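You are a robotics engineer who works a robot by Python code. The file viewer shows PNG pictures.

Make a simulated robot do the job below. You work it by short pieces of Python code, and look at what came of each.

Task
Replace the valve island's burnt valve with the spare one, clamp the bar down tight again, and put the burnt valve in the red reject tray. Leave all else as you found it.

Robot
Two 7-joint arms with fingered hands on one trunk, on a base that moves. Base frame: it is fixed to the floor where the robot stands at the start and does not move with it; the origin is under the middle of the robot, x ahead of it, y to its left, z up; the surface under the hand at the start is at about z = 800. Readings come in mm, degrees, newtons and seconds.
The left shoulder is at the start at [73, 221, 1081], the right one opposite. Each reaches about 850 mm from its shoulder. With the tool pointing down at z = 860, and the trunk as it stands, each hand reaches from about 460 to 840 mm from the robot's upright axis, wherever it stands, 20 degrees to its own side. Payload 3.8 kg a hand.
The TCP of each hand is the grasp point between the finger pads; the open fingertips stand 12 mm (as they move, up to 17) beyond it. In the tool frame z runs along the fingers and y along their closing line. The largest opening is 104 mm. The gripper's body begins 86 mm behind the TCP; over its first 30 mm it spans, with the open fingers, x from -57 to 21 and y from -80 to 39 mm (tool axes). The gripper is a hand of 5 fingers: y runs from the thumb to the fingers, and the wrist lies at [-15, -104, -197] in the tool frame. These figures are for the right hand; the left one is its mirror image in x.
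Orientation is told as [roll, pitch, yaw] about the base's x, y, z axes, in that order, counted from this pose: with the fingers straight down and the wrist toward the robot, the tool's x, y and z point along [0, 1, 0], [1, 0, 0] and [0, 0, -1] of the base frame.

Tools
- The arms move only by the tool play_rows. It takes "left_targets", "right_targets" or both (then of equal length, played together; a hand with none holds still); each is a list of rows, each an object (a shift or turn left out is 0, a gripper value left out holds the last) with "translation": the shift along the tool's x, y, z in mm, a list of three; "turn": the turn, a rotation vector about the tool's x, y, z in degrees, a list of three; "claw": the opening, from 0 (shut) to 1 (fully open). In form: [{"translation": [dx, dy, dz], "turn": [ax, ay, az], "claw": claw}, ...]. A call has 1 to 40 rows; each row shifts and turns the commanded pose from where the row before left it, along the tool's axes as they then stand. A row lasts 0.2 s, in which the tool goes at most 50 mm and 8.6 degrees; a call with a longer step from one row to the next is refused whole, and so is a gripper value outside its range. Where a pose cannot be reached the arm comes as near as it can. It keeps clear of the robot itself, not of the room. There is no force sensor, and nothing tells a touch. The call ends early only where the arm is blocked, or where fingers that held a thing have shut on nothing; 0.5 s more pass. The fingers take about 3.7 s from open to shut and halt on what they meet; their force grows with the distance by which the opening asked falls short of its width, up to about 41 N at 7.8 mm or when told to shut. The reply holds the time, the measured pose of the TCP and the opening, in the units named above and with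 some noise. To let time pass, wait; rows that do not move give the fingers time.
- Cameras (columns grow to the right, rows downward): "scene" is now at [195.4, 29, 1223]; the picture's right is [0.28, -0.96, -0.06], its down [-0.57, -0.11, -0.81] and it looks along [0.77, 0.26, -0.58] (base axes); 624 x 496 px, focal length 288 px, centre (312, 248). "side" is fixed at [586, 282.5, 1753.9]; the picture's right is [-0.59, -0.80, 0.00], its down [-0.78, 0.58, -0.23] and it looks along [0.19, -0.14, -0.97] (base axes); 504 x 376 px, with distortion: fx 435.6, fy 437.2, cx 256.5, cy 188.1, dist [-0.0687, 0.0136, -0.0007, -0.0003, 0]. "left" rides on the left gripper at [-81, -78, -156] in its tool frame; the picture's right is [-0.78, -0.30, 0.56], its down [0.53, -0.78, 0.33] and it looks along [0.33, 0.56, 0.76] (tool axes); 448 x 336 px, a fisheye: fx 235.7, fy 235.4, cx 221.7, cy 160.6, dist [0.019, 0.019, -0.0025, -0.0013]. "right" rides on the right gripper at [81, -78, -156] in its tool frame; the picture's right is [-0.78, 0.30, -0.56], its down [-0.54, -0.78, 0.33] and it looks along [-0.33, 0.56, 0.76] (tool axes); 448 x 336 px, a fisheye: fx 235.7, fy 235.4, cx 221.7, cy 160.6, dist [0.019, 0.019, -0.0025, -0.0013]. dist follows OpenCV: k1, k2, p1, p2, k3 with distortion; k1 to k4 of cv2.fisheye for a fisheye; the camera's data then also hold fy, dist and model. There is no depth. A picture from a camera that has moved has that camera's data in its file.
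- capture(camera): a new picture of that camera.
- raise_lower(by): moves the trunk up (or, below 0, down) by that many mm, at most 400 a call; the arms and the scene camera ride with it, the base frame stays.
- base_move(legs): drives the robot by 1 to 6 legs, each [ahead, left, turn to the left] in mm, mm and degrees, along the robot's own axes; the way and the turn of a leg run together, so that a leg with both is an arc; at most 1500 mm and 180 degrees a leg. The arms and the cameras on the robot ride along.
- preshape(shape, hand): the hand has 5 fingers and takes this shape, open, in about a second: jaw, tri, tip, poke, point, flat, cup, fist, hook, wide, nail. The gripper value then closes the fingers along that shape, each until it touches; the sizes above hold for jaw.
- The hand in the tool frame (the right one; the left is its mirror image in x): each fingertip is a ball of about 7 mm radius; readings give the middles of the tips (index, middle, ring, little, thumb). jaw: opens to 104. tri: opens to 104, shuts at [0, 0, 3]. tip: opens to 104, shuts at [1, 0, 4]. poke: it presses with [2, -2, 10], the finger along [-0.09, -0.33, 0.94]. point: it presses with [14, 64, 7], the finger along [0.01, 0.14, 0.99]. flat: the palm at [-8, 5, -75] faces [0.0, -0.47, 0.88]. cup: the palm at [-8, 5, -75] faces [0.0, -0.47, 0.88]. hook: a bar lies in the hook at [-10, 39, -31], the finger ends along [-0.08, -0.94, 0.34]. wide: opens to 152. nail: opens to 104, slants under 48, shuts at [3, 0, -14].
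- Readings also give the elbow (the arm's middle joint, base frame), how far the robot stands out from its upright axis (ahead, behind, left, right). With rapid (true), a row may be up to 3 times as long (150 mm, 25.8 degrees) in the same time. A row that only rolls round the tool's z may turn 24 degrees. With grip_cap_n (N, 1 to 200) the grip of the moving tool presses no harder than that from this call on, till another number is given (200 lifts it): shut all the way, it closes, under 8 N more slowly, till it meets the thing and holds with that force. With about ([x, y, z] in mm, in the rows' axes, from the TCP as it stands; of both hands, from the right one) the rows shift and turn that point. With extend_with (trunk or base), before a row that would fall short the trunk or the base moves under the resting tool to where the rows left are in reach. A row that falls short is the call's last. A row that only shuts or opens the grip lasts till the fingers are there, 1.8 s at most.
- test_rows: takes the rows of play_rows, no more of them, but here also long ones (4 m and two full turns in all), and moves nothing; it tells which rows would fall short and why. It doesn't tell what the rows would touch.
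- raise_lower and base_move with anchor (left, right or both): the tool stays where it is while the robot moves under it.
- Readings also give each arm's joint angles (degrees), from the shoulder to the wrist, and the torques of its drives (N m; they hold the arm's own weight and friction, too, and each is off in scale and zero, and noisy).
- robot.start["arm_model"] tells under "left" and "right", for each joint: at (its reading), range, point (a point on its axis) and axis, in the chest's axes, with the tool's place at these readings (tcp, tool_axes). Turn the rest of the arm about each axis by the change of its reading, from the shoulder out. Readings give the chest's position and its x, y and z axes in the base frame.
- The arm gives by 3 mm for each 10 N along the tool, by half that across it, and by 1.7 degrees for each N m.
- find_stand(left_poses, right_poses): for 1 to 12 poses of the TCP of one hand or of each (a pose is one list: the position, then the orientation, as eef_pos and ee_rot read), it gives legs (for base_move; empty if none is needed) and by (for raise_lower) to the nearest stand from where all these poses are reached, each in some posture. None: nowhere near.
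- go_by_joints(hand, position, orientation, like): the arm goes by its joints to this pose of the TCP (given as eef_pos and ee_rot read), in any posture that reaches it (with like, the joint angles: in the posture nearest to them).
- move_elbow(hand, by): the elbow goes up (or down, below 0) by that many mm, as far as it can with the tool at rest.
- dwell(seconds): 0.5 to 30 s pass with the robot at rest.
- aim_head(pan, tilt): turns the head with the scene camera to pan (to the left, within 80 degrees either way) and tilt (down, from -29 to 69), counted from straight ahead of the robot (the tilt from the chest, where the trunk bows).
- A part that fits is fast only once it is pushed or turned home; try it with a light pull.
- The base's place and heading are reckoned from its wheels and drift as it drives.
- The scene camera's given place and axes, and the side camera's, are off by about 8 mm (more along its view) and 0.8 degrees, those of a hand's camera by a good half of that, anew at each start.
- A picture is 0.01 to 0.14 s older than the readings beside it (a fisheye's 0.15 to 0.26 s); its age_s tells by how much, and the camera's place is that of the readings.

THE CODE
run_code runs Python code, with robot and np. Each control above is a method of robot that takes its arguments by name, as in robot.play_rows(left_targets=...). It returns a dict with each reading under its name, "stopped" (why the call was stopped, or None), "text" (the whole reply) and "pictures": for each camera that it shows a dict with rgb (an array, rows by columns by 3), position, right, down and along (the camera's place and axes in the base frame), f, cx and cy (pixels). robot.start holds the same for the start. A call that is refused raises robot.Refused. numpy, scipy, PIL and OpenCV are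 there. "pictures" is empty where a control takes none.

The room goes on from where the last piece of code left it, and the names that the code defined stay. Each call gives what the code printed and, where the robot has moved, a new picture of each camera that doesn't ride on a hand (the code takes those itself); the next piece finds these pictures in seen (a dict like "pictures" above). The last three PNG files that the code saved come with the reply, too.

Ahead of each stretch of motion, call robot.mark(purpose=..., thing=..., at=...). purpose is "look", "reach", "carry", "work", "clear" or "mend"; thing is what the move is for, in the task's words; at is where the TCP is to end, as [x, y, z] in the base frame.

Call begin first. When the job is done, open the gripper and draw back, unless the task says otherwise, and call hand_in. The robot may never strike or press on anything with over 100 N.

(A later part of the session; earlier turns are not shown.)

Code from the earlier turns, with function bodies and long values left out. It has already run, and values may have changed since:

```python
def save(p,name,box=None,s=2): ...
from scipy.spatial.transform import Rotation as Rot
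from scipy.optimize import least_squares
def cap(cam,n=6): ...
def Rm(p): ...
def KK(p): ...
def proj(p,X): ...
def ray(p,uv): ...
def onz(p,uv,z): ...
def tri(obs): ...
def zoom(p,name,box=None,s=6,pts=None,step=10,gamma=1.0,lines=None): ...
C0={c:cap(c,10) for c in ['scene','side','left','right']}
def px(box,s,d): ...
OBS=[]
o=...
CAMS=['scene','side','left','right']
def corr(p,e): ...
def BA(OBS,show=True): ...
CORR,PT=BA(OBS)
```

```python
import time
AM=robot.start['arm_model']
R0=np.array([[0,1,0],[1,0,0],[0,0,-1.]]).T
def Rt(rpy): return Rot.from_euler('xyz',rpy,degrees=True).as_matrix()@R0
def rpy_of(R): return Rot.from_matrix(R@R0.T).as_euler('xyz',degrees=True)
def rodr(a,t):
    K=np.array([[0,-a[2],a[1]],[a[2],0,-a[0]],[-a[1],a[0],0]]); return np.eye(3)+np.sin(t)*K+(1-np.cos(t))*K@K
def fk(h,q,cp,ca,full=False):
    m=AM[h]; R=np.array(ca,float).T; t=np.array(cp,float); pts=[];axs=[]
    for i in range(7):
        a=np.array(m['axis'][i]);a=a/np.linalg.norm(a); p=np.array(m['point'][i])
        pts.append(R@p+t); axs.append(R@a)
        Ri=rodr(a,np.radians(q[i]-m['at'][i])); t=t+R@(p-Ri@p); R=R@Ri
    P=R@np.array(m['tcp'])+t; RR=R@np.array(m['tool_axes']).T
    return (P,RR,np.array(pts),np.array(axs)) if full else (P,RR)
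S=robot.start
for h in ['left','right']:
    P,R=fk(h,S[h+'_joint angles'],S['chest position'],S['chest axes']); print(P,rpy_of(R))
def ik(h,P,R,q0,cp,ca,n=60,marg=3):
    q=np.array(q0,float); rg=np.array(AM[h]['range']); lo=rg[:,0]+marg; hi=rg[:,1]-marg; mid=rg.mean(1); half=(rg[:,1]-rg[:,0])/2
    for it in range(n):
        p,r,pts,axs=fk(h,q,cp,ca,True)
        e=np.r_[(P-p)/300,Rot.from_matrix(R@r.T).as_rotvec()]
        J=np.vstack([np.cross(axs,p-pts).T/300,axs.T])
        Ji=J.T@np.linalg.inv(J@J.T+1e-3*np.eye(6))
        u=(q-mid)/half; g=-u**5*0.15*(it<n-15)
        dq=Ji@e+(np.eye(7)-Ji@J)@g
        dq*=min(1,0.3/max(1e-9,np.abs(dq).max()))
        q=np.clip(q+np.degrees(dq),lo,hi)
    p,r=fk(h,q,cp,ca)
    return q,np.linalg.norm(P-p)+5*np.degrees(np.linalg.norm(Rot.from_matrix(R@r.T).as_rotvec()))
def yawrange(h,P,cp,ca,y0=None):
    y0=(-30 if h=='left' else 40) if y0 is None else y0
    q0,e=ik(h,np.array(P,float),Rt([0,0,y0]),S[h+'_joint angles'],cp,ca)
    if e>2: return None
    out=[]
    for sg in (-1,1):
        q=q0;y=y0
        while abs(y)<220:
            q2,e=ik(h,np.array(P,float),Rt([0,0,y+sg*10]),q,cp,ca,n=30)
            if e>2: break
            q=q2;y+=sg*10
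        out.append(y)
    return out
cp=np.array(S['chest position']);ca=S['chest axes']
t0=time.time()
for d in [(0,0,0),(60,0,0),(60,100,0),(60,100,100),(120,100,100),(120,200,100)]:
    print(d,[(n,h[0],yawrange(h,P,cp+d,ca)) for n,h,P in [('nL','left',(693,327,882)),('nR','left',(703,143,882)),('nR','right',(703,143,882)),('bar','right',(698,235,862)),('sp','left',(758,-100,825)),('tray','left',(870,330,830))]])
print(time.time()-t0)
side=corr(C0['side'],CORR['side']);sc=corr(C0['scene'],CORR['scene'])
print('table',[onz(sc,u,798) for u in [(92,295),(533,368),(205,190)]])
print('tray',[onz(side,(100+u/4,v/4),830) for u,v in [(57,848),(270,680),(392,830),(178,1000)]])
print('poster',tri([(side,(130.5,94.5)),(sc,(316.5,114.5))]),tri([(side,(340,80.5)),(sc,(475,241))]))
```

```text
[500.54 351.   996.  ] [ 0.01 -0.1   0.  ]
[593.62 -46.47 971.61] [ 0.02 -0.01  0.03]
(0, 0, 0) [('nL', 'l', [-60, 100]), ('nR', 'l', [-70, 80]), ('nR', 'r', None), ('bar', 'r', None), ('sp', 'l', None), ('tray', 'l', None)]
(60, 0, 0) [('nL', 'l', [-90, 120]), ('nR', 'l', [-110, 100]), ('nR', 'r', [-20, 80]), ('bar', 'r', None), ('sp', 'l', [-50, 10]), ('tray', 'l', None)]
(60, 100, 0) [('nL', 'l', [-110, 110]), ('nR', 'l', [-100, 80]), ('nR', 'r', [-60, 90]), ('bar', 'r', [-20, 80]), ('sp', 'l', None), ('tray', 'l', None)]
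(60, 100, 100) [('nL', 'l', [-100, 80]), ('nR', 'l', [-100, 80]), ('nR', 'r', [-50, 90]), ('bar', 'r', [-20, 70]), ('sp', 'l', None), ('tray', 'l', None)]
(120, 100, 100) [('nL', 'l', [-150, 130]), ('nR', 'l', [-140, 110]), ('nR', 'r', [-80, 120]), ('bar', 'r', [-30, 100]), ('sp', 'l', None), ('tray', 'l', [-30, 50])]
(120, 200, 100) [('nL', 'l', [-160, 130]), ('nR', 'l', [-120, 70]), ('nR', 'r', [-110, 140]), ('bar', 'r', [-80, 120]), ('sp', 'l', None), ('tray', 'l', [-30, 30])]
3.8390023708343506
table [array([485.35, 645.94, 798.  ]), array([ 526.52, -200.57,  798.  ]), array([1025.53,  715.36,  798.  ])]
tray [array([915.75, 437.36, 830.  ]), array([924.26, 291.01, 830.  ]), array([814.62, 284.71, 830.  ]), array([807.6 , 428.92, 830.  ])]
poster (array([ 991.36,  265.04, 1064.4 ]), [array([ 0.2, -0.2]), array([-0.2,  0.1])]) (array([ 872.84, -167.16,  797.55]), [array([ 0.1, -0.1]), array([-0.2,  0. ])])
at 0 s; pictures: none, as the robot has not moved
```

```python
print('legs',[onz(sc,u,0) for u in [(207,437),(420,492)]])
L0=corr(C0['left'],CORR['left']);R0c=corr(C0['right'],CORR['right'])
for z in (100,250):
    print('base',z,[onz(side,u,z) for u in [(345,365),(380,330),(420,300),(450,293)]], onz(L0,(390,309),z), onz(R0c,(14,293),z))
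for d in [(130,0,0),(130,50,0),(130,50,60),(170,0,0),(170,50,0),(170,50,60),(170,100,60),(200,50,60),(200,100,60),(200,50,120)]:
    print(d,[(n,h[0],yawrange(h,P,cp+d,ca)) for n,h,P in [('nL','left',(693,327,882)),('nR','left',(703,143,882)),('nR','right',(703,143,882)),('bar','right',(698,235,862)),('sp','left',(758,-100,825)),('tray','left',(865,360,830))]])
zoom(C0['side'],'a.png',None,2.5,step=50)
zoom(C0['scene'],'b.png',None,2,step=50)
print(robot.find_stand(left_poses=[[693,327,882,0,0,-90],[693,327,882,0,0,90],[758,-100,825,0,0,-107],[865,360,830,0,0,0]],right_poses=[[703,143,882,0,0,-80],[703,143,882,0,0,100],[698,235,862,0,0,3]]))
```

```text
legs [array([520.33, 622.43,   0.  ]), array([ 566.55, -160.78,    0.  ])]
base 100 [array([204.9 , 192.35, 100.  ]), array([222.13,  13.74, 100.  ]), array([ 213.6 , -174.17,  100.  ]), array([ 163.63, -281.41,  100.  ])] [153.   284.09 100.  ] [216.74 177.75 100.  ]
base 250 [array([239.74, 200.61, 250.  ]), array([255.4 ,  38.21, 250.  ]), array([ 247.65, -132.66,  250.  ]), array([ 202.22, -230.17,  250.  ])] [191.89 281.87 250.  ] [259.91 156.48 250.  ]
(130, 0, 0) [('nL', 'l', [-120, 130]), ('nR', 'l', [-140, 120]), ('nR', 'r', [-40, 110]), ('bar', 'r', [10, 80]), ('sp', 'l', [-90, 40]), ('tray', 'l', [-30, 70])]
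(130, 50, 0) [('nL', 'l', [-130, 140]), ('nR', 'l', [-150, 110]), ('nR', 'r', [-60, 120]), ('bar', 'r', [-20, 100]), ('sp', 'l', [-80, 20]), ('tray', 'l', [-40, 70])]
(130, 50, 60) [('nL', 'l', [-140, 130]), ('nR', 'l', [-150, 120]), ('nR', 'r', [-60, 120]), ('bar', 'r', [-20, 100]), ('sp', 'l', [-70, 10]), ('tray', 'l', [-30, 70])]
(170, 0, 0) [('nL', 'l', [-140, 130]), ('nR', 'l', [-160, 120]), ('nR', 'r', [-40, 130]), ('bar', 'r', [0, 100]), ('sp', 'l', [-110, 50]), ('tray', 'l', [-50, 90])]
(170, 50, 0) [('nL', 'l', [-150, 130]), ('nR', 'l', [-160, 110]), ('nR', 'r', [-70, 150]), ('bar', 'r', [-20, 120]), ('sp', 'l', [-100, 30]), ('tray', 'l', [-60, 90])]
(170, 50, 60) [('nL', 'l', [-170, 120]), ('nR', 'l', [-180, 110]), ('nR', 'r', [-70, 140]), ('bar', 'r', [-20, 120]), ('sp', 'l', [-90, 20]), ('tray', 'l', [-60, 90])]
(170, 100, 60) [('nL', 'l', [-200, 120]), ('nR', 'l', [-170, 110]), ('nR', 'r', [-100, 160]), ('bar', 'r', [-50, 130]), ('sp', 'l', [-80, 0]), ('tray', 'l', [-60, 90])]
(200, 50, 60) [('nL', 'l', [-200, 120]), ('nR', 'l', [-220, 100]), ('nR', 'r', [-80, 160]), ('bar', 'r', [-30, 130]), ('sp', 'l', [-110, 30]), ('tray', 'l', [-70, 100])]
(200, 100, 60) [('nL', 'l', [-210, 110]), ('nR', 'l', [-200, 100]), ('nR', 'r', [-100, 180]), ('bar', 'r', [-50, 150]), ('sp', 'l', [-90, 10]), ('tray', 'l', [-80, 100])]
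(200, 50, 120) [('nL', 'l', [-200, 60]), ('nR', 'l', [-220, 30]), ('nR', 'r', [-80, 160]), ('bar', 'r', [-20, 120]), ('sp', 'l', [-100, 30]), ('tray', 'l', [-60, 100])]
{'stopped': None, 'text': 'legs: [[300.0, 75.0, 0.0]]\nby: 0.0', 'legs': [[300.0, 75.0, 0.0]], 'by': 0.0, 'pictures': {}}
at 0 s; pictures: scene, side, a.png, b.png
```

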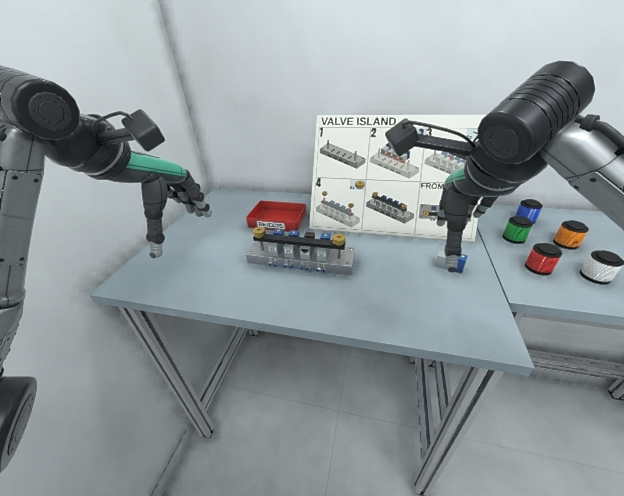

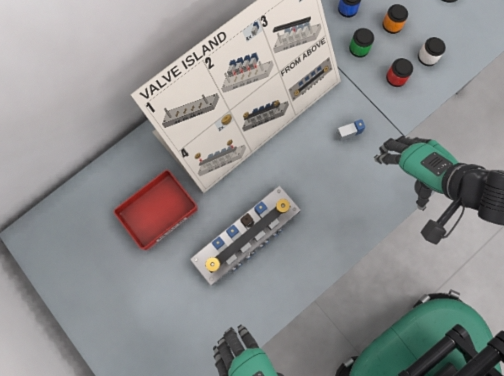

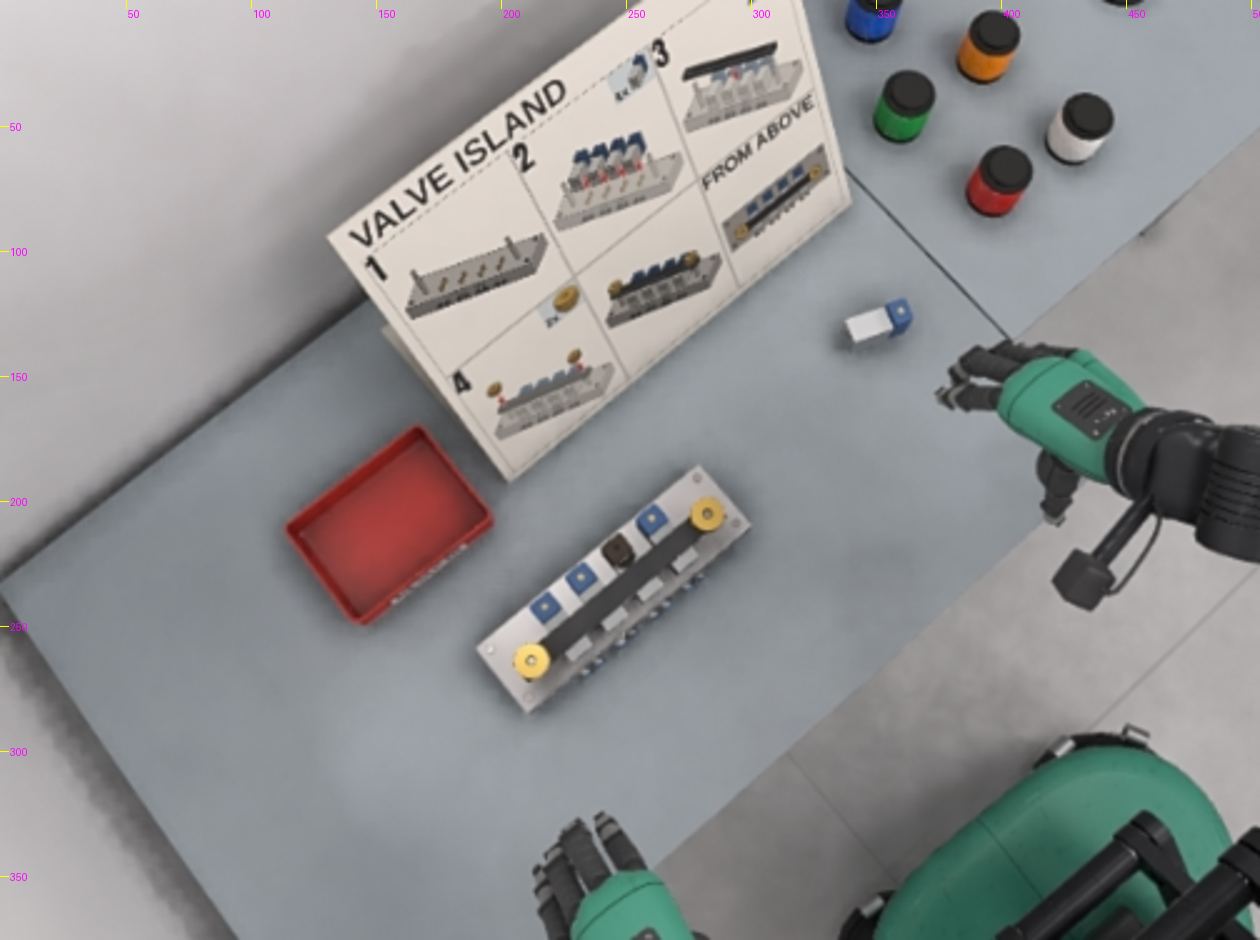

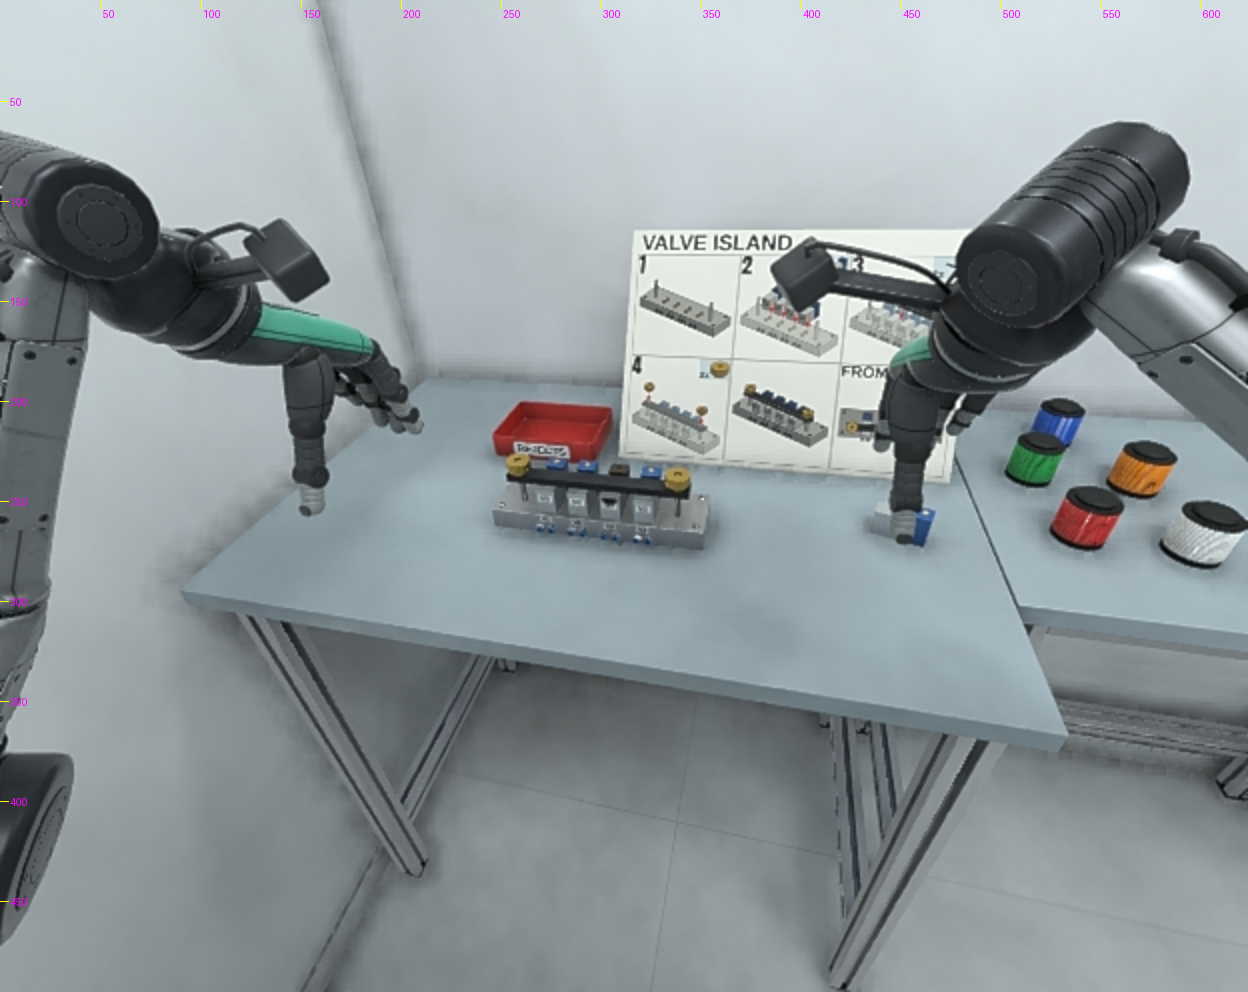

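```python
print('wall',[onz(sc,u,0) for u in [(192,431),(152,495)]])
spc=px((325,105),16,dict(a=(205,373),b=(277,515),c=(516,423),d=(458,283)))
print({k:onz(side,v,824) for k,v in spc.items()})
for d in [(210,40,0),(230,50,0),(230,50,50),(220,30,40)]:
    print(d,[(n,h[0],yawrange(h,P,cp+d,ca)) for n,h,P in [('nL','left',(693,327,882)),('nR','left',(703,143,882)),('nR','right',(703,143,882)),('bar','right',(698,235,862)),('sp','left',(758,-100,820)),('tray','left',(865,360,830))]])
    for h,P,ys in [('left',(693,327,882),(-120,-60,0,60,90)),('right',(703,143,882),(-60,0,60,120)),('left',(710,217,850),(3,)),('left',(710,217,920),(3,)),('left',(758,-100,820),(-107,))]:
        q=S[h+'_joint angles']
        for y in ys:
            q,e=ik(h,np.array(P,float),Rt([0,0,y]),q,cp+d,ca,n=100)
            print('   ',h,y,np.round(q),round(e,1),np.round(fk(h,q,cp+d,ca,True)[2][3]))
```

```text
wall [array([523.04, 692.89,   0.  ]), array([314.45, 704.82,   0.  ])]
{'a': array([777.39, -74.27, 824.  ]), 'b': array([754.77, -68.94, 824.  ]), 'c': array([ 745.11, -105.06,  824.  ]), 'd': array([ 766.35, -112.01,  824.  ])}
(210, 40, 0) [('nL', 'l', [-150, 120]), ('nR', 'l', [-180, 100]), ('nR', 'r', [-80, 170]), ('bar', 'r', [-20, 130]), ('sp', 'l', [-120, 40]), ('tray', 'l', [-80, 120])]
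    left -120 [ 89.  61. -72.  85. 120. -99. -93.] 0.0 [ 444.  505. 1050.]
    left -60 [ 75.  82. -60. 110. 109. -63. -38.] 0.0 [ 349.  547. 1061.]
    left 0 [ 72.  85. -59. 130.  61. -67.  50.] 0.0 [ 334.  551. 1067.]
    left 60 [ 110.   64.  -98.  124.   59. -105.  116.] 0.0 [ 436.  512. 1095.]
    left 90 [ 123.   52. -114.  112.   78. -110.  145.] 0.0 [ 475.  475. 1138.]
    right -60 [ 119.  -14. -108.   71.   89. -104.  139.] 0.0 [ 550.  -83. 1151.]
    right 0 [110.   9. -97. 101.  59. -85.  95.] 0.0 [ 573. -198. 1114.]
    right 60 [ 93.  23. -80. 100.  71. -62.  19.] 0.0 [ 560. -265. 1039.]
    right 120 [ 90.   9. -72.  70. 105. -83. -61.] 0.0 [ 570. -198. 1026.]
    left 3 [ 63.  58. -54. 128.  42. -86.  62.] 0.0 [429. 497. 981.]
    left 3 [ 88.  61. -67. 128.  56. -87.  66.] 0.0 [ 444.  505. 1049.]
    left -107 [ 85.  -3. -68.  49.  94. -76. -62.] 0.0 [ 562.  220. 1003.]
(230, 50, 0) [('nL', 'l', [-160, 110]), ('nR', 'l', [-200, 100]), ('nR', 'r', [-90, 170]), ('bar', 'r', [-30, 140]), ('sp', 'l', [-130, 40]), ('tray', 'l', [-90, 130])]
    left -120 [ 86.  64. -68.  91. 120. -98. -90.] 0.0 [ 451.  523. 1046.]
    left -60 [ 74.  85. -60. 115. 109. -61. -36.] 0.0 [ 354.  561. 1068.]
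    left 0 [ 70.  87. -57. 135.  60. -67.  53.] 0.0 [ 344.  563. 1072.]
    left 60 [ 111.   64.  -99.  128.   60. -106.  120.] 0.0 [ 454.  523. 1098.]
    left 90 [ 125.   52. -115.  116.   80. -110.  149.] 0.0 [ 492.  487. 1143.]
    right -60 [ 123.  -12. -109.   78.   93. -102.  143.] 0.0 [ 569.  -84. 1166.]
    right 0 [112.  11. -98. 106.  60. -86.  98.] 0.0 [ 591. -198. 1122.]
    right 60 [ 94.  26. -81. 106.  71. -62.  22.] 0.0 [ 575. -270. 1041.]
    right 120 [ 89.  13. -72.  78. 105. -82. -58.] 0.0 [ 587. -209. 1022.]
    left 3 [ 64.  59. -56. 132.  41. -87.  66.] 0.0 [448. 509. 986.]
    left 3 [ 91.  62. -70. 132.  57. -88.  69.] 0.0 [ 462.  517. 1056.]
    left -107 [ 84.  -1. -69.  56.  94. -75. -57.] 0.0 [582. 239. 997.]
(230, 50, 50) [('nL', 'l', [-210, 60]), ('nR', 'l', [-220, 90]), ('nR', 'r', [-90, 180]), ('bar', 'r', [-30, 140]), ('sp', 'l', [-120, 40]), ('tray', 'l', [-90, 90])]
    left -120 [ 77.  63. -65.  91. 116. -95. -93.] 0.0 [ 448.  521. 1073.]
    left -60 [ 63.  84. -57. 114. 106. -55. -38.] 0.0 [ 355.  560. 1107.]
    left 0 [ 59.  86. -56. 134.  51. -62.  56.] 0.0 [ 346.  562. 1111.]
    left 60 [  97.   64.  -94.  127.   52. -105.  121.] 0.0 [ 455.  522. 1113.]
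    left 90 [ 114.   53. -111.  115.   73. -109.  151.] 0.0 [ 499.  488. 1158.]
    right -60 [ 114.  -12. -109.   77.   85. -102.  146.] 0.0 [ 579.  -84. 1174.]
    right 0 [103.  11. -98. 106.  51. -86.  98.] 0.0 [ 594. -198. 1126.]
    right 60 [ 87.  26. -82. 105.  64. -60.  21.] 0.0 [ 569. -270. 1059.]
    right 120 [ 84.  13. -73.  77. 101. -79. -61.] 0.0 [ 581. -208. 1045.]
    left 3 [ 44.  52. -44. 130.  29. -87.  59.] 0.0 [422. 490. 974.]
    left 3 [ 72.  60. -61. 132.  46. -88.  68.] 0.0 [ 454.  513. 1058.]
    left -107 [ 79.  -3. -69.  52.  90. -72. -62.] 0.0 [ 573.  231. 1024.]
(220, 30, 40) [('nL', 'l', [-180, 120]), ('nR', 'l', [-220, 100]), ('nR', 'r', [-70, 170]), ('bar', 'r', [-20, 130]), ('sp', 'l', [-130, 50]), ('tray', 'l', [-80, 120])]
    left -120 [ 81.  63. -68.  86. 117. -97. -96.] 0.0 [ 442.  500. 1072.]
    left -60 [ 66.  84. -58. 111. 109. -57. -42.] 0.0 [ 346.  540. 1099.]
    left 0 [ 62.  88. -56. 131.  56. -60.  52.] 0.0 [ 329.  543. 1109.]
    left 60 [  96.   67.  -90.  125.   51. -104.  116.] 0.0 [ 434.  509. 1103.]
    left 90 [ 114.   55. -110.  114.   72. -109.  146.] 0.0 [ 480.  476. 1147.]
    right -60 [ 113.  -15. -108.   70.   84. -104.  142.] 0.0 [ 564.  -85. 1158.]
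    right 0 [104.   7. -97. 100.  53. -86.  97.] 0.0 [ 586. -198. 1122.]
    right 60 [ 89.  21. -82. 101.  65. -60.  21.] 0.0 [ 567. -269. 1055.]
    right 120 [ 86.   8. -73.  71. 102. -80. -62.] 0.0 [ 575. -204. 1044.]
    left 3 [ 45.  55. -42. 129.  33. -85.  57.] 0.0 [408. 481. 977.]
    left 3 [ 71.  63. -57. 131.  49. -86.  64.] 0.0 [ 434.  500. 1052.]
    left -107 [ 80.  -0. -68.  53.  91. -74. -63.] 0.0 [ 566.  224. 1017.]
at 0 s; pictures: none, as the robot has not moved
```

```python
robot.mark(purpose='reach',thing="valve island's thumb nuts",at=[711,391,995])
r=robot.base_move(legs=[[210,40,0]]); print(r['text']); ST=r
C1={c:cap(c,8) for c in CAMS}
zoom(C1['left'],'a.png',None,2.5,step=50,pts=proj(corr(C1['left'],CORR['left']),list(PT.values())))
zoom(C1['right'],'b.png',None,2.5,step=50,pts=proj(corr(C1['right'],CORR['right']),list(PT.values())))
zoom(C1['scene'],'c.png',None,2,step=50,pts=proj(corr(C1['scene'],CORR['scene']),list(PT.values())))
```

```text
t: 2.5
left_eef_pos: [710.6, 391.2, 997.0]
left_ee_rot: [0.0, 0.0, 0.2]
left_grip_width: 103.8
left_shape: jaw
left_fingertips: [[-5.2, 57.3, 2.8], [11.4, 59.0, 3.6], [29.1, 59.7, -0.3], [42.3, 57.2, -19.5], [0.6, -58.7, 1.6]]
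left_joint angles: [47.2, 44.1, 7.0, 117.8, 48.5, -111.9, 15.4]
left_joint torques: [7.1, 6.57, 5.72, 3.55, -0.29, 1.04, 0.06]
left_elbow: [419.9, 467.7, 926.5]
right_eef_pos: [804.3, -6.5, 973.1]
right_ee_rot: [0.1, 0.0, 0.1]
right_grip_width: 103.9
right_shape: jaw
right_fingertips: [[6.3, 57.2, 2.4], [-10.7, 59.1, 4.0], [-27.9, 58.4, -0.4], [-42.4, 56.7, -18.7], [-0.3, -58.8, 2.4]]
right_joint angles: [82.7, 21.2, -50.9, 97.3, 39.0, -101.9, 51.3]
right_joint torques: [14.62, -0.1, 6.27, 2.79, -0.64, 0.53, 0.29]
right_elbow: [555.0, -266.7, 1000.3]
trunk travel left (down, up): [-166.0, 291.0]
robot x, y, heading: [211.8, 43.6, 0.1]
stands out: [670.0, 373.0, 501.0, 380.0]
chest position: [243.5, 39.1, 1088.6]
chest axes: [[0.9758, 0.0027, -0.2187], [-0.0027, 1.0, -0.0001], [0.2187, 0.0007, 0.9758]]
head pan, tilt: [16.4, 23.2]
at 3 s; pictures: scene, side, a.png, b.png, c.png
```

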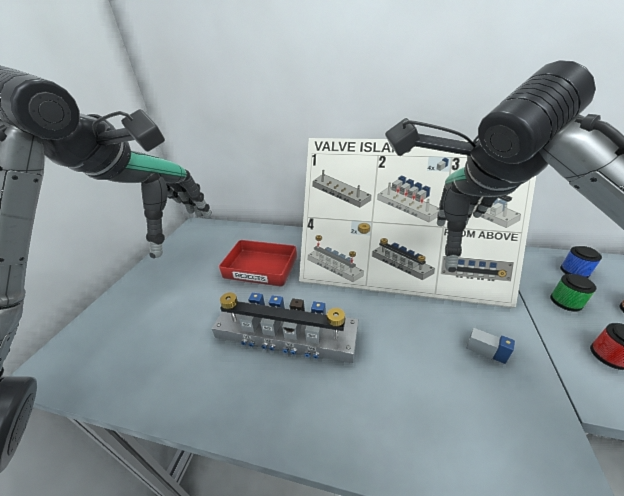

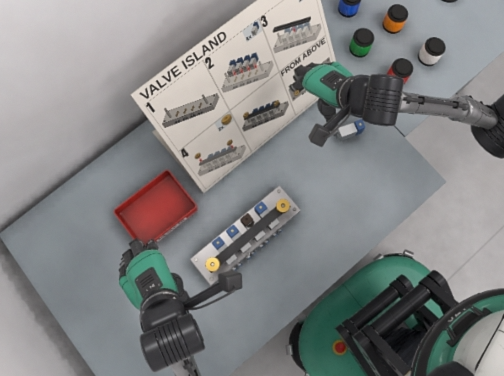

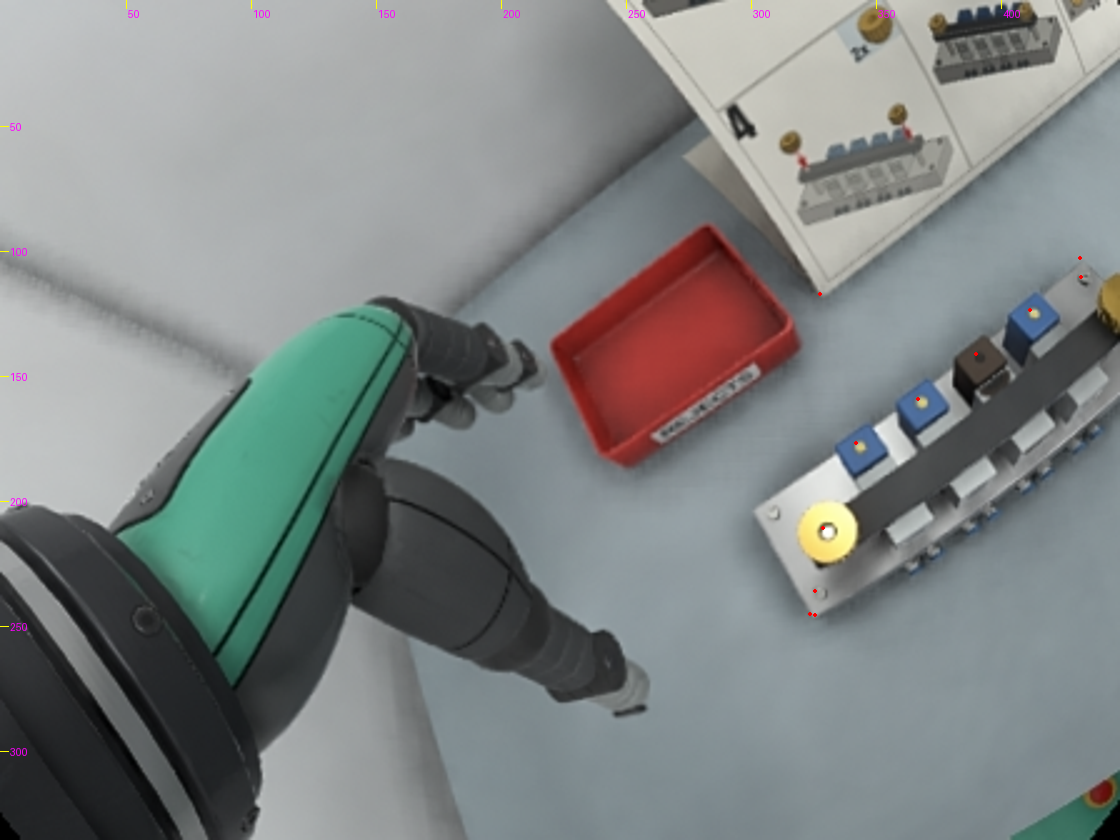

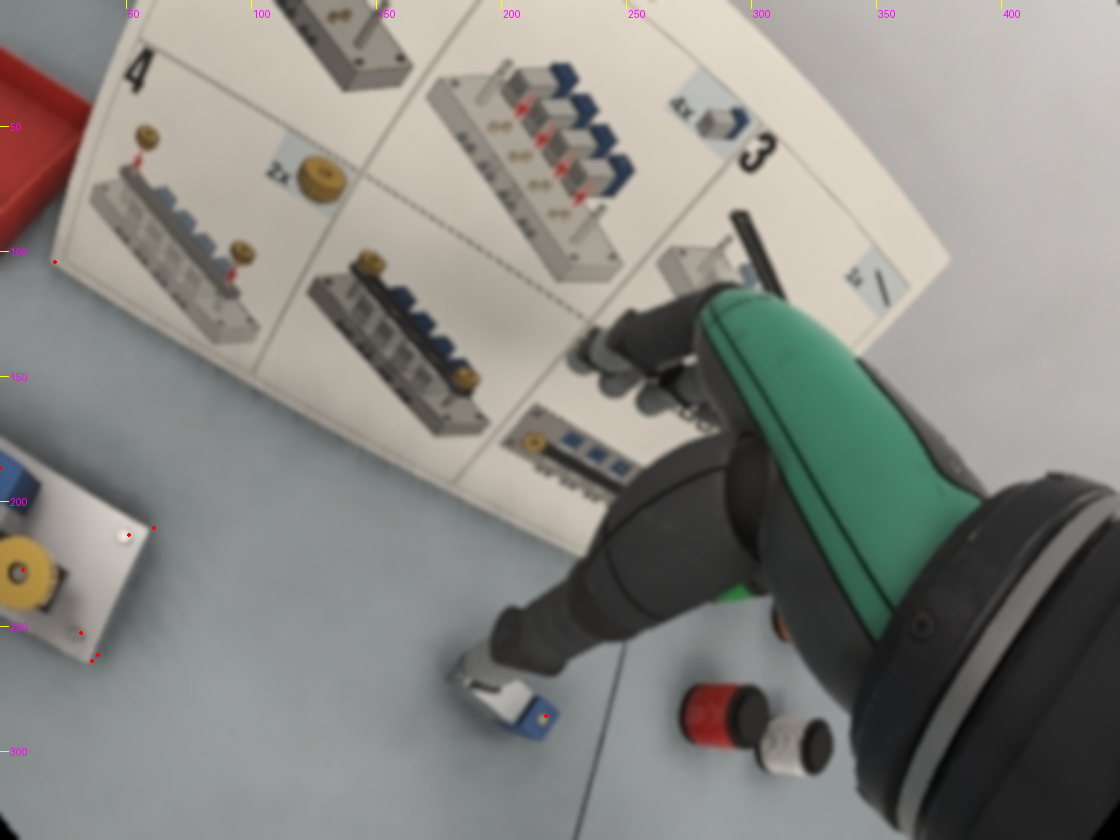

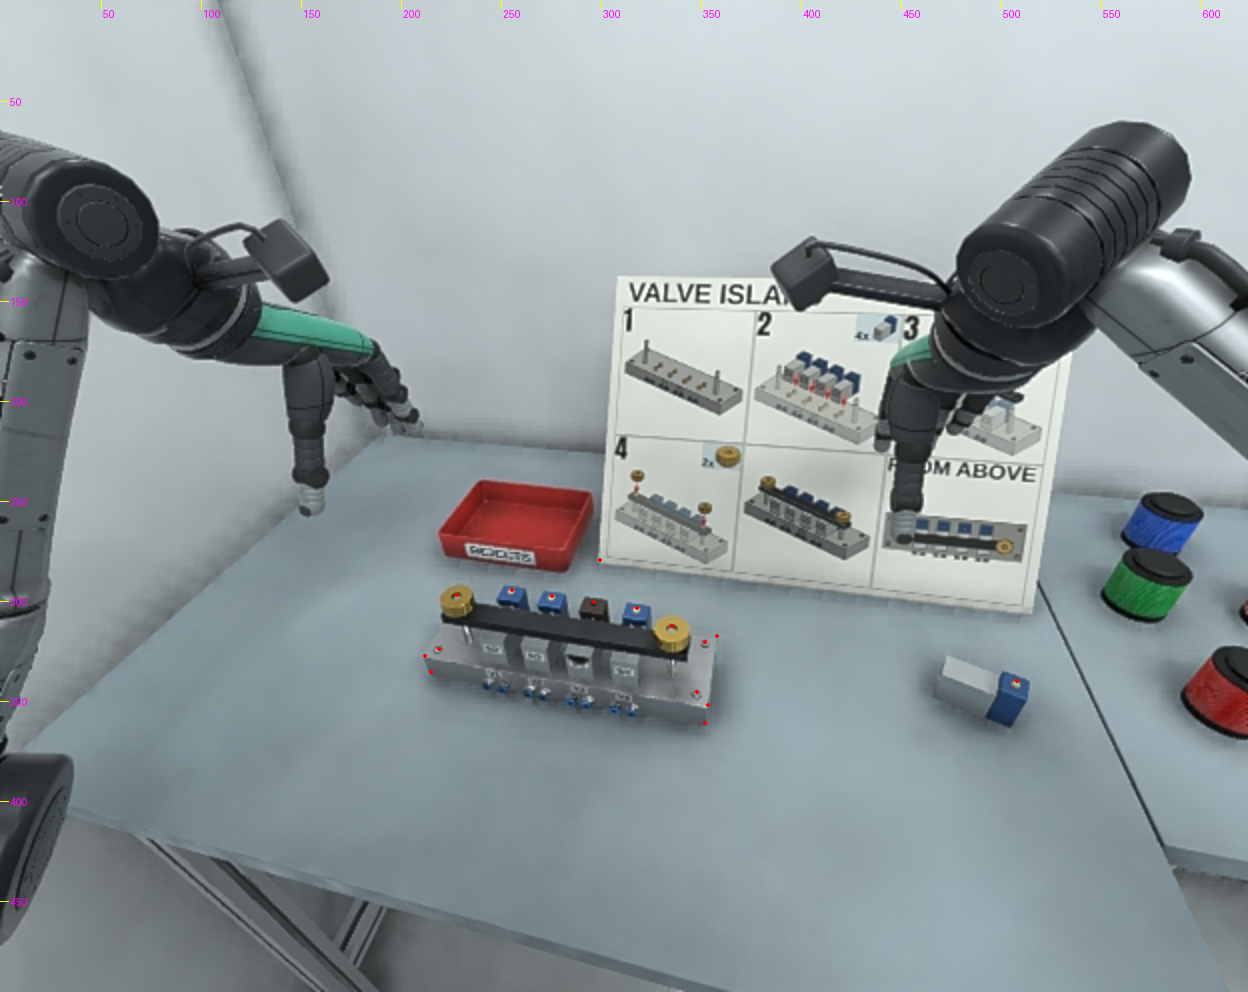

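```python
zoom(C1['left'],'a.png',(295,95,448,255),7)
zoom(C1['right'],'b.png',(0,170,80,280),9)
zoom(C1['scene'],'c.png',(205,275,370,370),8)
print(robot.capture(camera='left').keys())
ps=[robot.capture(camera='left')['pictures']['left'] for i in range(5)]
for p in ps: print(p['position'],p['along']*100)
```

```text
dict_keys(['stopped', 'text', 'taken', 'pictures'])
[ 633.   309.2 1151.2] [ 55.58  33.51 -76.08]
[ 633.   309.2 1151.2] [ 55.58  33.51 -76.08]
[ 633.   309.2 1151.2] [ 55.58  33.51 -76.08]
[ 633.   309.2 1151.2] [ 55.58  33.51 -76.08]
[ 633.   309.2 1151.2] [ 55.58  33.51 -76.08]
at 3 s; pictures: a.png, b.png, c.png
```

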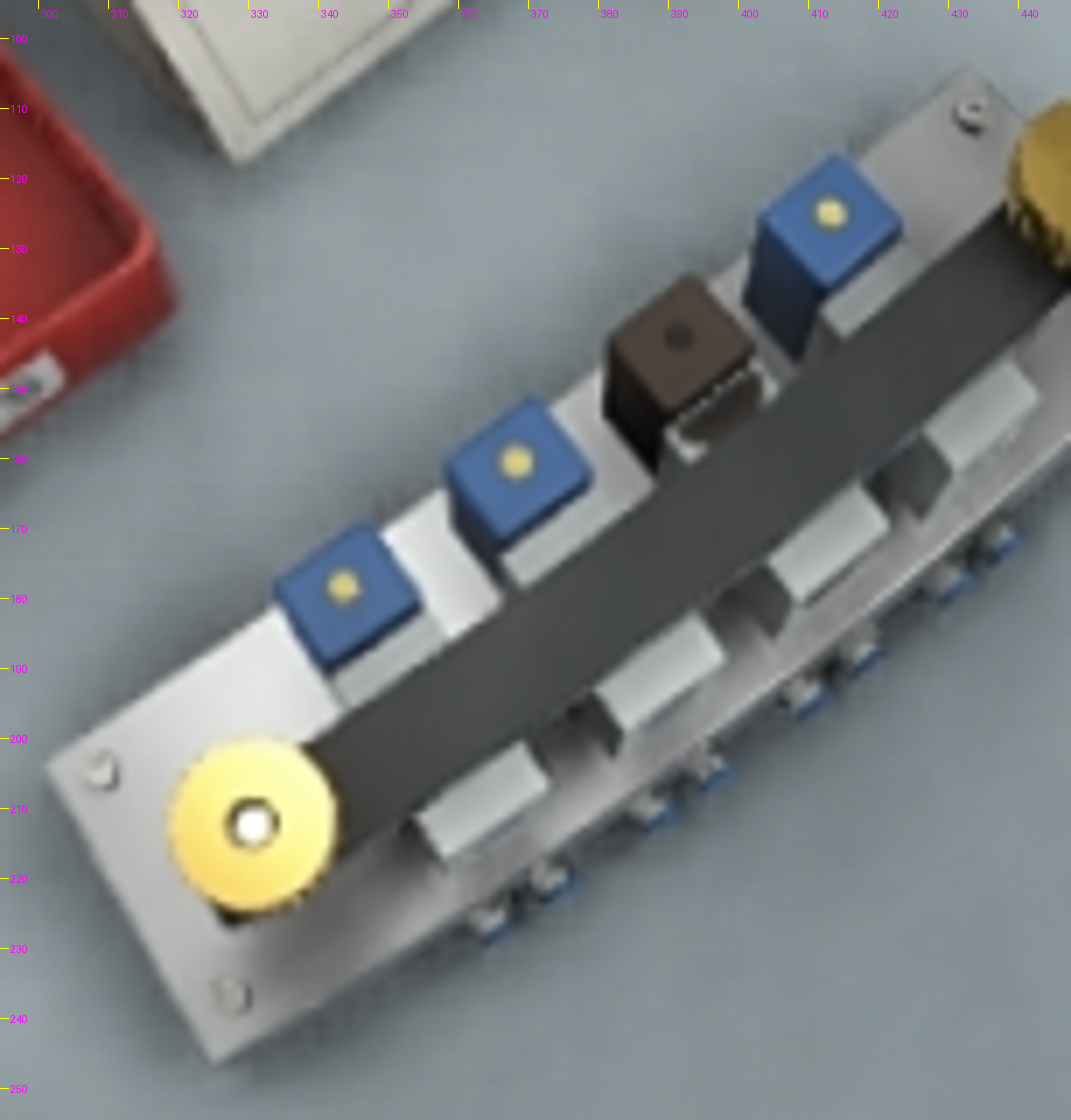

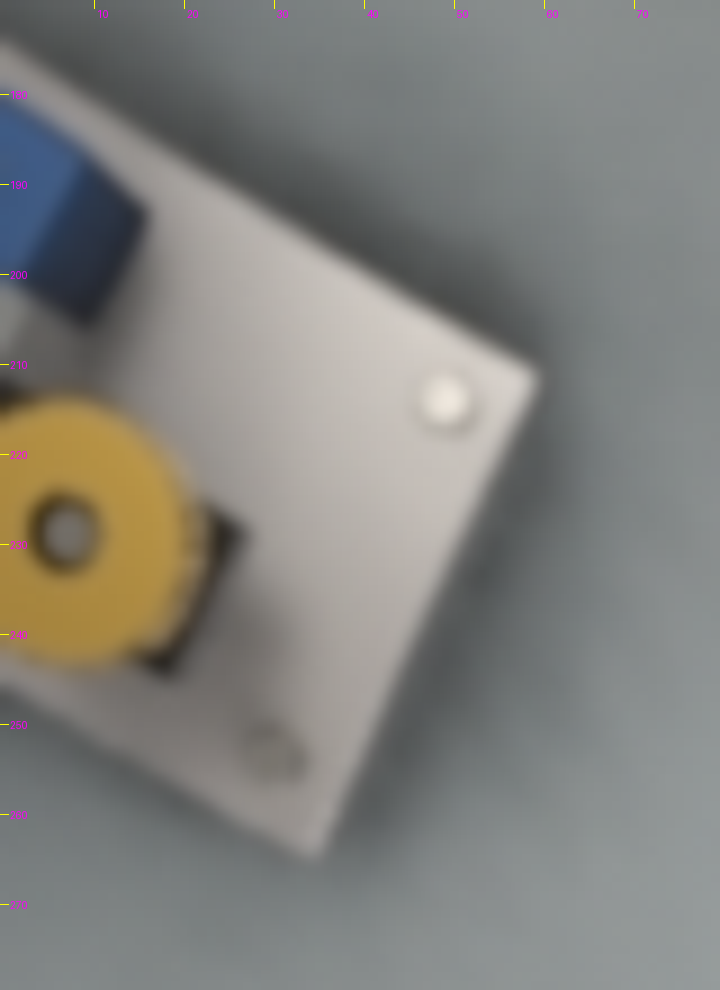

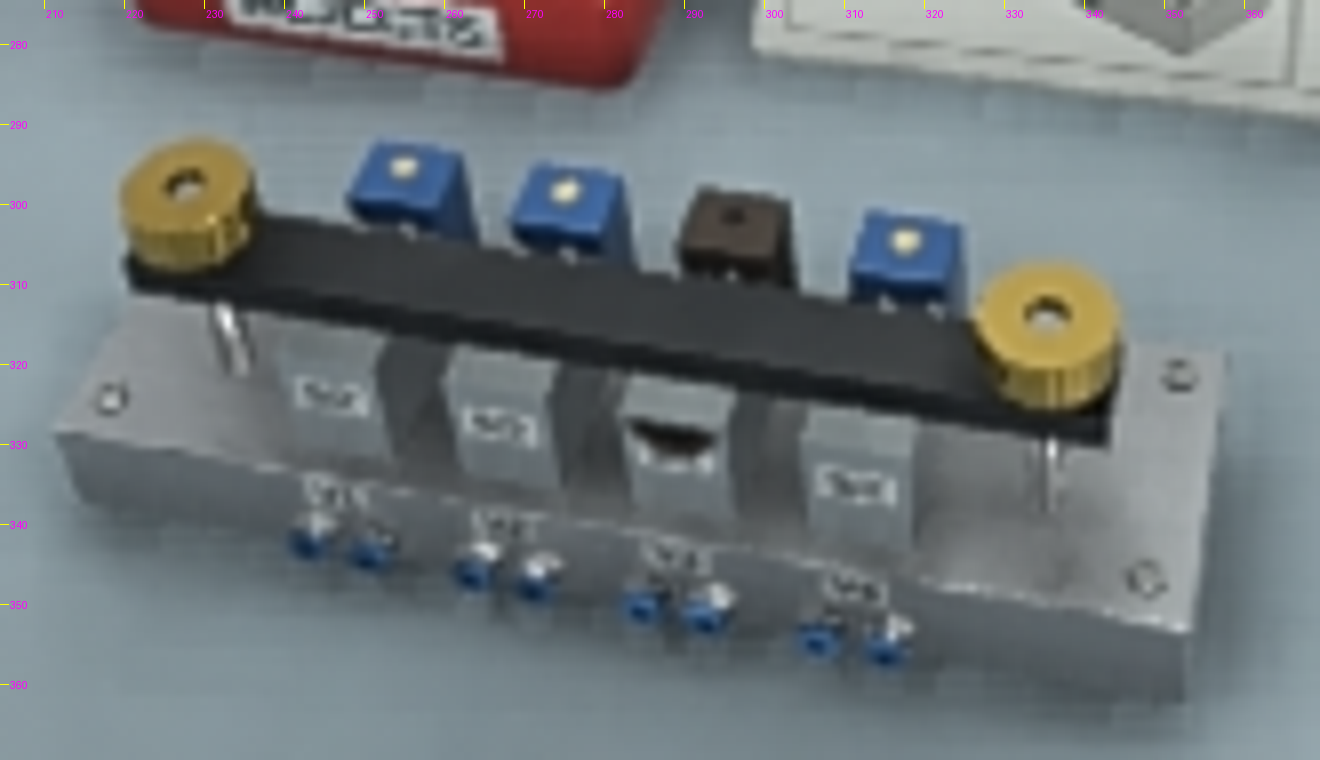

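```python
for c in CAMS: print(c,C0[c]['position'],C1[c]['position'],C1[c]['position']-C0[c]['position'],np.degrees(Rot.from_matrix(Rm(C1[c]).T@Rm(C0[c])).as_rotvec()))
for c in ['scene','left','right']: C0[c]['old']=True
OBS.append(('left',C1['left'],px((295,95),7,dict(nutL=(252,823),led1=(343,587),led2=(516,462),led3=(679,337),led4=(829,212),FL=(215,1064),BL=(42,766),BR=(966,64),sFL=(231,994),sBL=(100,772),sBR=(970,116),post=(238,168)))))
o=px((0,170),9,dict(nutR=(65,532),FR=(318,863),BR=(543,374),sFR=(272,752),sBR=(445,402))); o['sp']=np.array([542/2.5-.5,719/2.5-.5]); OBS.append(('right',C1['right'],o))
o=px((205,275),8,dict(nutL=(186,184),nutR=(1048,313),led1=(404,167),led2=(566,190),led3=(733,215),led4=(905,240),FL=(52,429),FR=(1190,632),BR=(1226,350),sFL=(110,399),sFR=(1144,579),sBR=(1179,374),bFL=(82,499),bFR=(1184,703),post=(754,50))); o['sp']=np.array([1016/2-.5,683/2-.5]); OBS.append(('scene',C1['scene'],o))
from scipy.sparse import lil_matrix
def wshift(p,t,w,c=np.zeros(3)):
    q=dict(p); W=Rot.from_rotvec(np.radians(w)).as_matrix()
    q['position']=W@(np.array(p['position'])-c)+c+t
    for k in ['right','down','along']: q[k]=W@np.array(p[k])
    return q
def BA(OBS,show=True,sp=0.4,sr=0.05):
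    cnt={}
    for c,p,o in OBS:
        for k in o: cnt.setdefault(k,[]).append((corr(p,CORR[c]),o[k]))
    names=[k for k in cnt if len(cnt[k])>1]
    X0=np.array([tri(cnt[k])[0] for k in names]); n=len(OBS); a=27+6*n
    sig={'scene':[5,5,8,.5,.5,.5],'side':[5,5,8,.5,.5,.5],'left':[2.5,2.5,4,.3,.3,.3],'right':[2.5,2.5,4,.3,.3,.3]}
    pre=[([names.index(k) for k in o if k in names],np.array([o[k] for k in o if k in names])) for c,p,o in OBS]
    def f(x):
        E={c:x[6*i:6*i+6] for i,c in enumerate(CAMS)}; X=x[a:].reshape(-1,3); N=x[27:a].reshape(-1,6)
        r=[E[c]/sig[c] for c in CAMS]+[x[24:27]/[3,3,.25],(N/[sp,sp,sp,sr,sr,sr]).ravel()]
        for j,(c,p,o) in enumerate(OBS):
            q=corr(p,E[c]+N[j])
            if p.get('old'): q=wshift(q,[x[24],x[25],0],[0,0,x[26]])
            r.append(((proj(q,X[pre[j][0]])-pre[j][1])/0.3).ravel())
        return np.concatenate(r)
    s=least_squares(f,np.r_[np.concatenate([CORR[c] for c in CAMS]),np.zeros(a-24),X0.ravel()],loss='soft_l1',f_scale=2,max_nfev=15)
    E={c:s.x[6*i:6*i+6] for i,c in enumerate(CAMS)}; X=dict(zip(names,s.x[a:].reshape(-1,3)))
    sd=np.sqrt(np.diag(np.linalg.inv(s.jac.T@s.jac)))
    if show:
        print('rms px',np.sqrt(np.mean(s.fun[a:]**2))*.3,'odo',s.x[24:27],'nuis',np.abs(s.x[27:a].reshape(-1,6)).max(0))
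        for c in E: print(c,E[c])
        for i,k in enumerate(X): print(k,X[k],sd[a+3*i:a+3+3*i])
    return E,X
CORR,PT=BA(OBS)
# motion helpers
CMD={'left':[np.array([710.9,390.8,995.8]),Rt([0,0,0.15])],'right':[np.array([804.2,-6.2,971.8]),Rt([0,0,0.15])]}
def seg(a,b,n,ease=False):
    out=[]; w=Rot.from_matrix(b[1]@a[1].T).as_rotvec()
    for i in range(1,n+1):
        s=i/n
        if ease: s=0.5*s+0.5*(3*s*s-2*s**3)
        out.append([np.array(a[0])+(np.array(b[0])-a[0])*s,Rot.from_rotvec(w*s).as_matrix()@a[1]])
    return out
def torows(start,poses,claws=None):
    rows=[];P,R=start
    for i,(p,r_) in enumerate(poses):
        d={'translation':[float(v) for v in R.T@(p-P)],'turn':[float(v) for v in np.degrees(Rot.from_matrix(R.T@r_).as_rotvec())]}
        if claws is not None and claws[i] is not None: d['claw']=float(claws[i])
        rows.append(d);P,R=p,r_
    return rows
def pose(p,yaw,roll=0,pitch=0): return [np.array(p,float),Rt([roll,pitch,yaw])]
def via(start,ways):
    out=[];a=start
    for b,n in ways: out+=seg(a,b,n);a=b
    return out
nL=np.r_[PT['nutL'][:2],882];nR=np.r_[PT['nutR'][:2],882]
for (l0,l1,r0,r1) in [(-135,15,-5,145),(-140,40,-30,150)]:
    Lp=via(CMD['left'],[(pose(nL+[0,0,40],l0),16),(pose(nL,l0),2),(pose(nL,(l0+l1)/2),8),(pose(nL,l1),8)])
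    Rp=via(CMD['right'],[(pose(nR+[0,0,40],r0),16),(pose(nR,r0),2),(pose(nR,(r0+r1)/2),8),(pose(nR,r1),8)])
    print(robot.test_rows(left_targets=torows(CMD['left'],Lp),right_targets=torows(CMD['right'],Rp))['text'])
```

```text
scene [ 195.4   29.  1223. ] [ 405.2   69.3 1223.3] [209.8  40.3   0.3] [ 0.   -0.06  0.16]
side [ 586.   282.5 1753.9] [ 586.   282.5 1753.9] [ 0.  0. -0.] [ 0.  0. -0.]
left [ 423.5  268.4 1151.8] [ 633.   309.2 1151.2] [209.5  40.8  -0.6] [ 0.05 -0.08  0.01]
right [ 515.2   32.4 1127.6] [ 726.    74.8 1128.2] [210.8  42.4   0.6] [ 0.03 -0.14  0.18]
rms px 0.20266075164570524 odo [-1.24 -0.84  0.09] nuis [0.31 0.14 0.1  0.01 0.03 0.01]
scene [-4.72 -0.07  0.06  0.33 -0.01  0.77]
side [-1.59 -1.31  3.09  0.12  0.46 -0.18]
left [-0.86 -1.47  1.96 -0.03 -0.09  0.15]
right [ 0.23  2.65 -1.37  0.16  0.35  0.03]
nutL [689.86 326.74 879.18] [2.34 2.32 3.73]
nutR [700.49 142.67 878.58] [2.32 2.08 3.65]
led1 [720.89 293.6  862.12] [2.42 2.24 3.83]
led2 [722.96 255.6  862.13] [2.41 2.14 3.8 ]
led3 [725.29 217.61 861.62] [2.41 2.09 3.79]
led4 [727.67 179.65 861.53] [2.42 2.09 3.78]
FL [662.62 357.49 823.48] [2.37 2.55 4.16]
FR [677.05 108.77 821.58] [2.34 2.25 4.07]
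BR [748.35 113.3  821.57] [2.53 2.26 4.09]
sFL [672.93 349.26 823.26] [2.39 2.51 4.18]
sFR [686.24 119.72 822.27] [2.36 2.22 4.06]
sBR [738.21 122.21 822.88] [2.49 2.23 4.07]
bFL [664.31 358.97 797.69] [2.7  2.75 4.63]
bFR [677.38 109.69 796.62] [2.48 2.31 4.45]
post [838.04 255.82 802.37] [3.04 2.32 4.35]
sp [ 749.86 -116.96  833.67] [2.72 3.39 4.19]
BL [731.6  361.58 828.05] [2.93 2.69 6.9 ]
sBL [724.17 351.91 828.34] [2.94 2.63 7.5 ]
every row is in reach
left fingertips at the last pose, as now bent (base frame): [[747.0, 336.0, 880.0], [744.0, 353.0, 879.0], [740.0, 370.0, 883.0], [733.0, 383.0, 902.0], [632.0, 312.0, 881.0]]
right fingertips at the last pose, as now bent (base frame): [[650.0, 170.0, 880.0], [659.0, 185.0, 879.0], [669.0, 199.0, 883.0], [679.0, 210.0, 902.0], [749.0, 108.0, 881.0]]
every row is in reach
left fingertips at the last pose, as now bent (base frame): [[738.0, 360.0, 880.0], [728.0, 374.0, 879.0], [718.0, 387.0, 883.0], [706.0, 397.0, 902.0], [644.0, 289.0, 881.0]]
right fingertips at the last pose, as now bent (base frame): [[648.0, 166.0, 880.0], [655.0, 181.0, 879.0], [664.0, 196.0, 883.0], [673.0, 208.0, 902.0], [752.0, 113.0, 881.0]]
at 3 s; pictures: scene, side
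```

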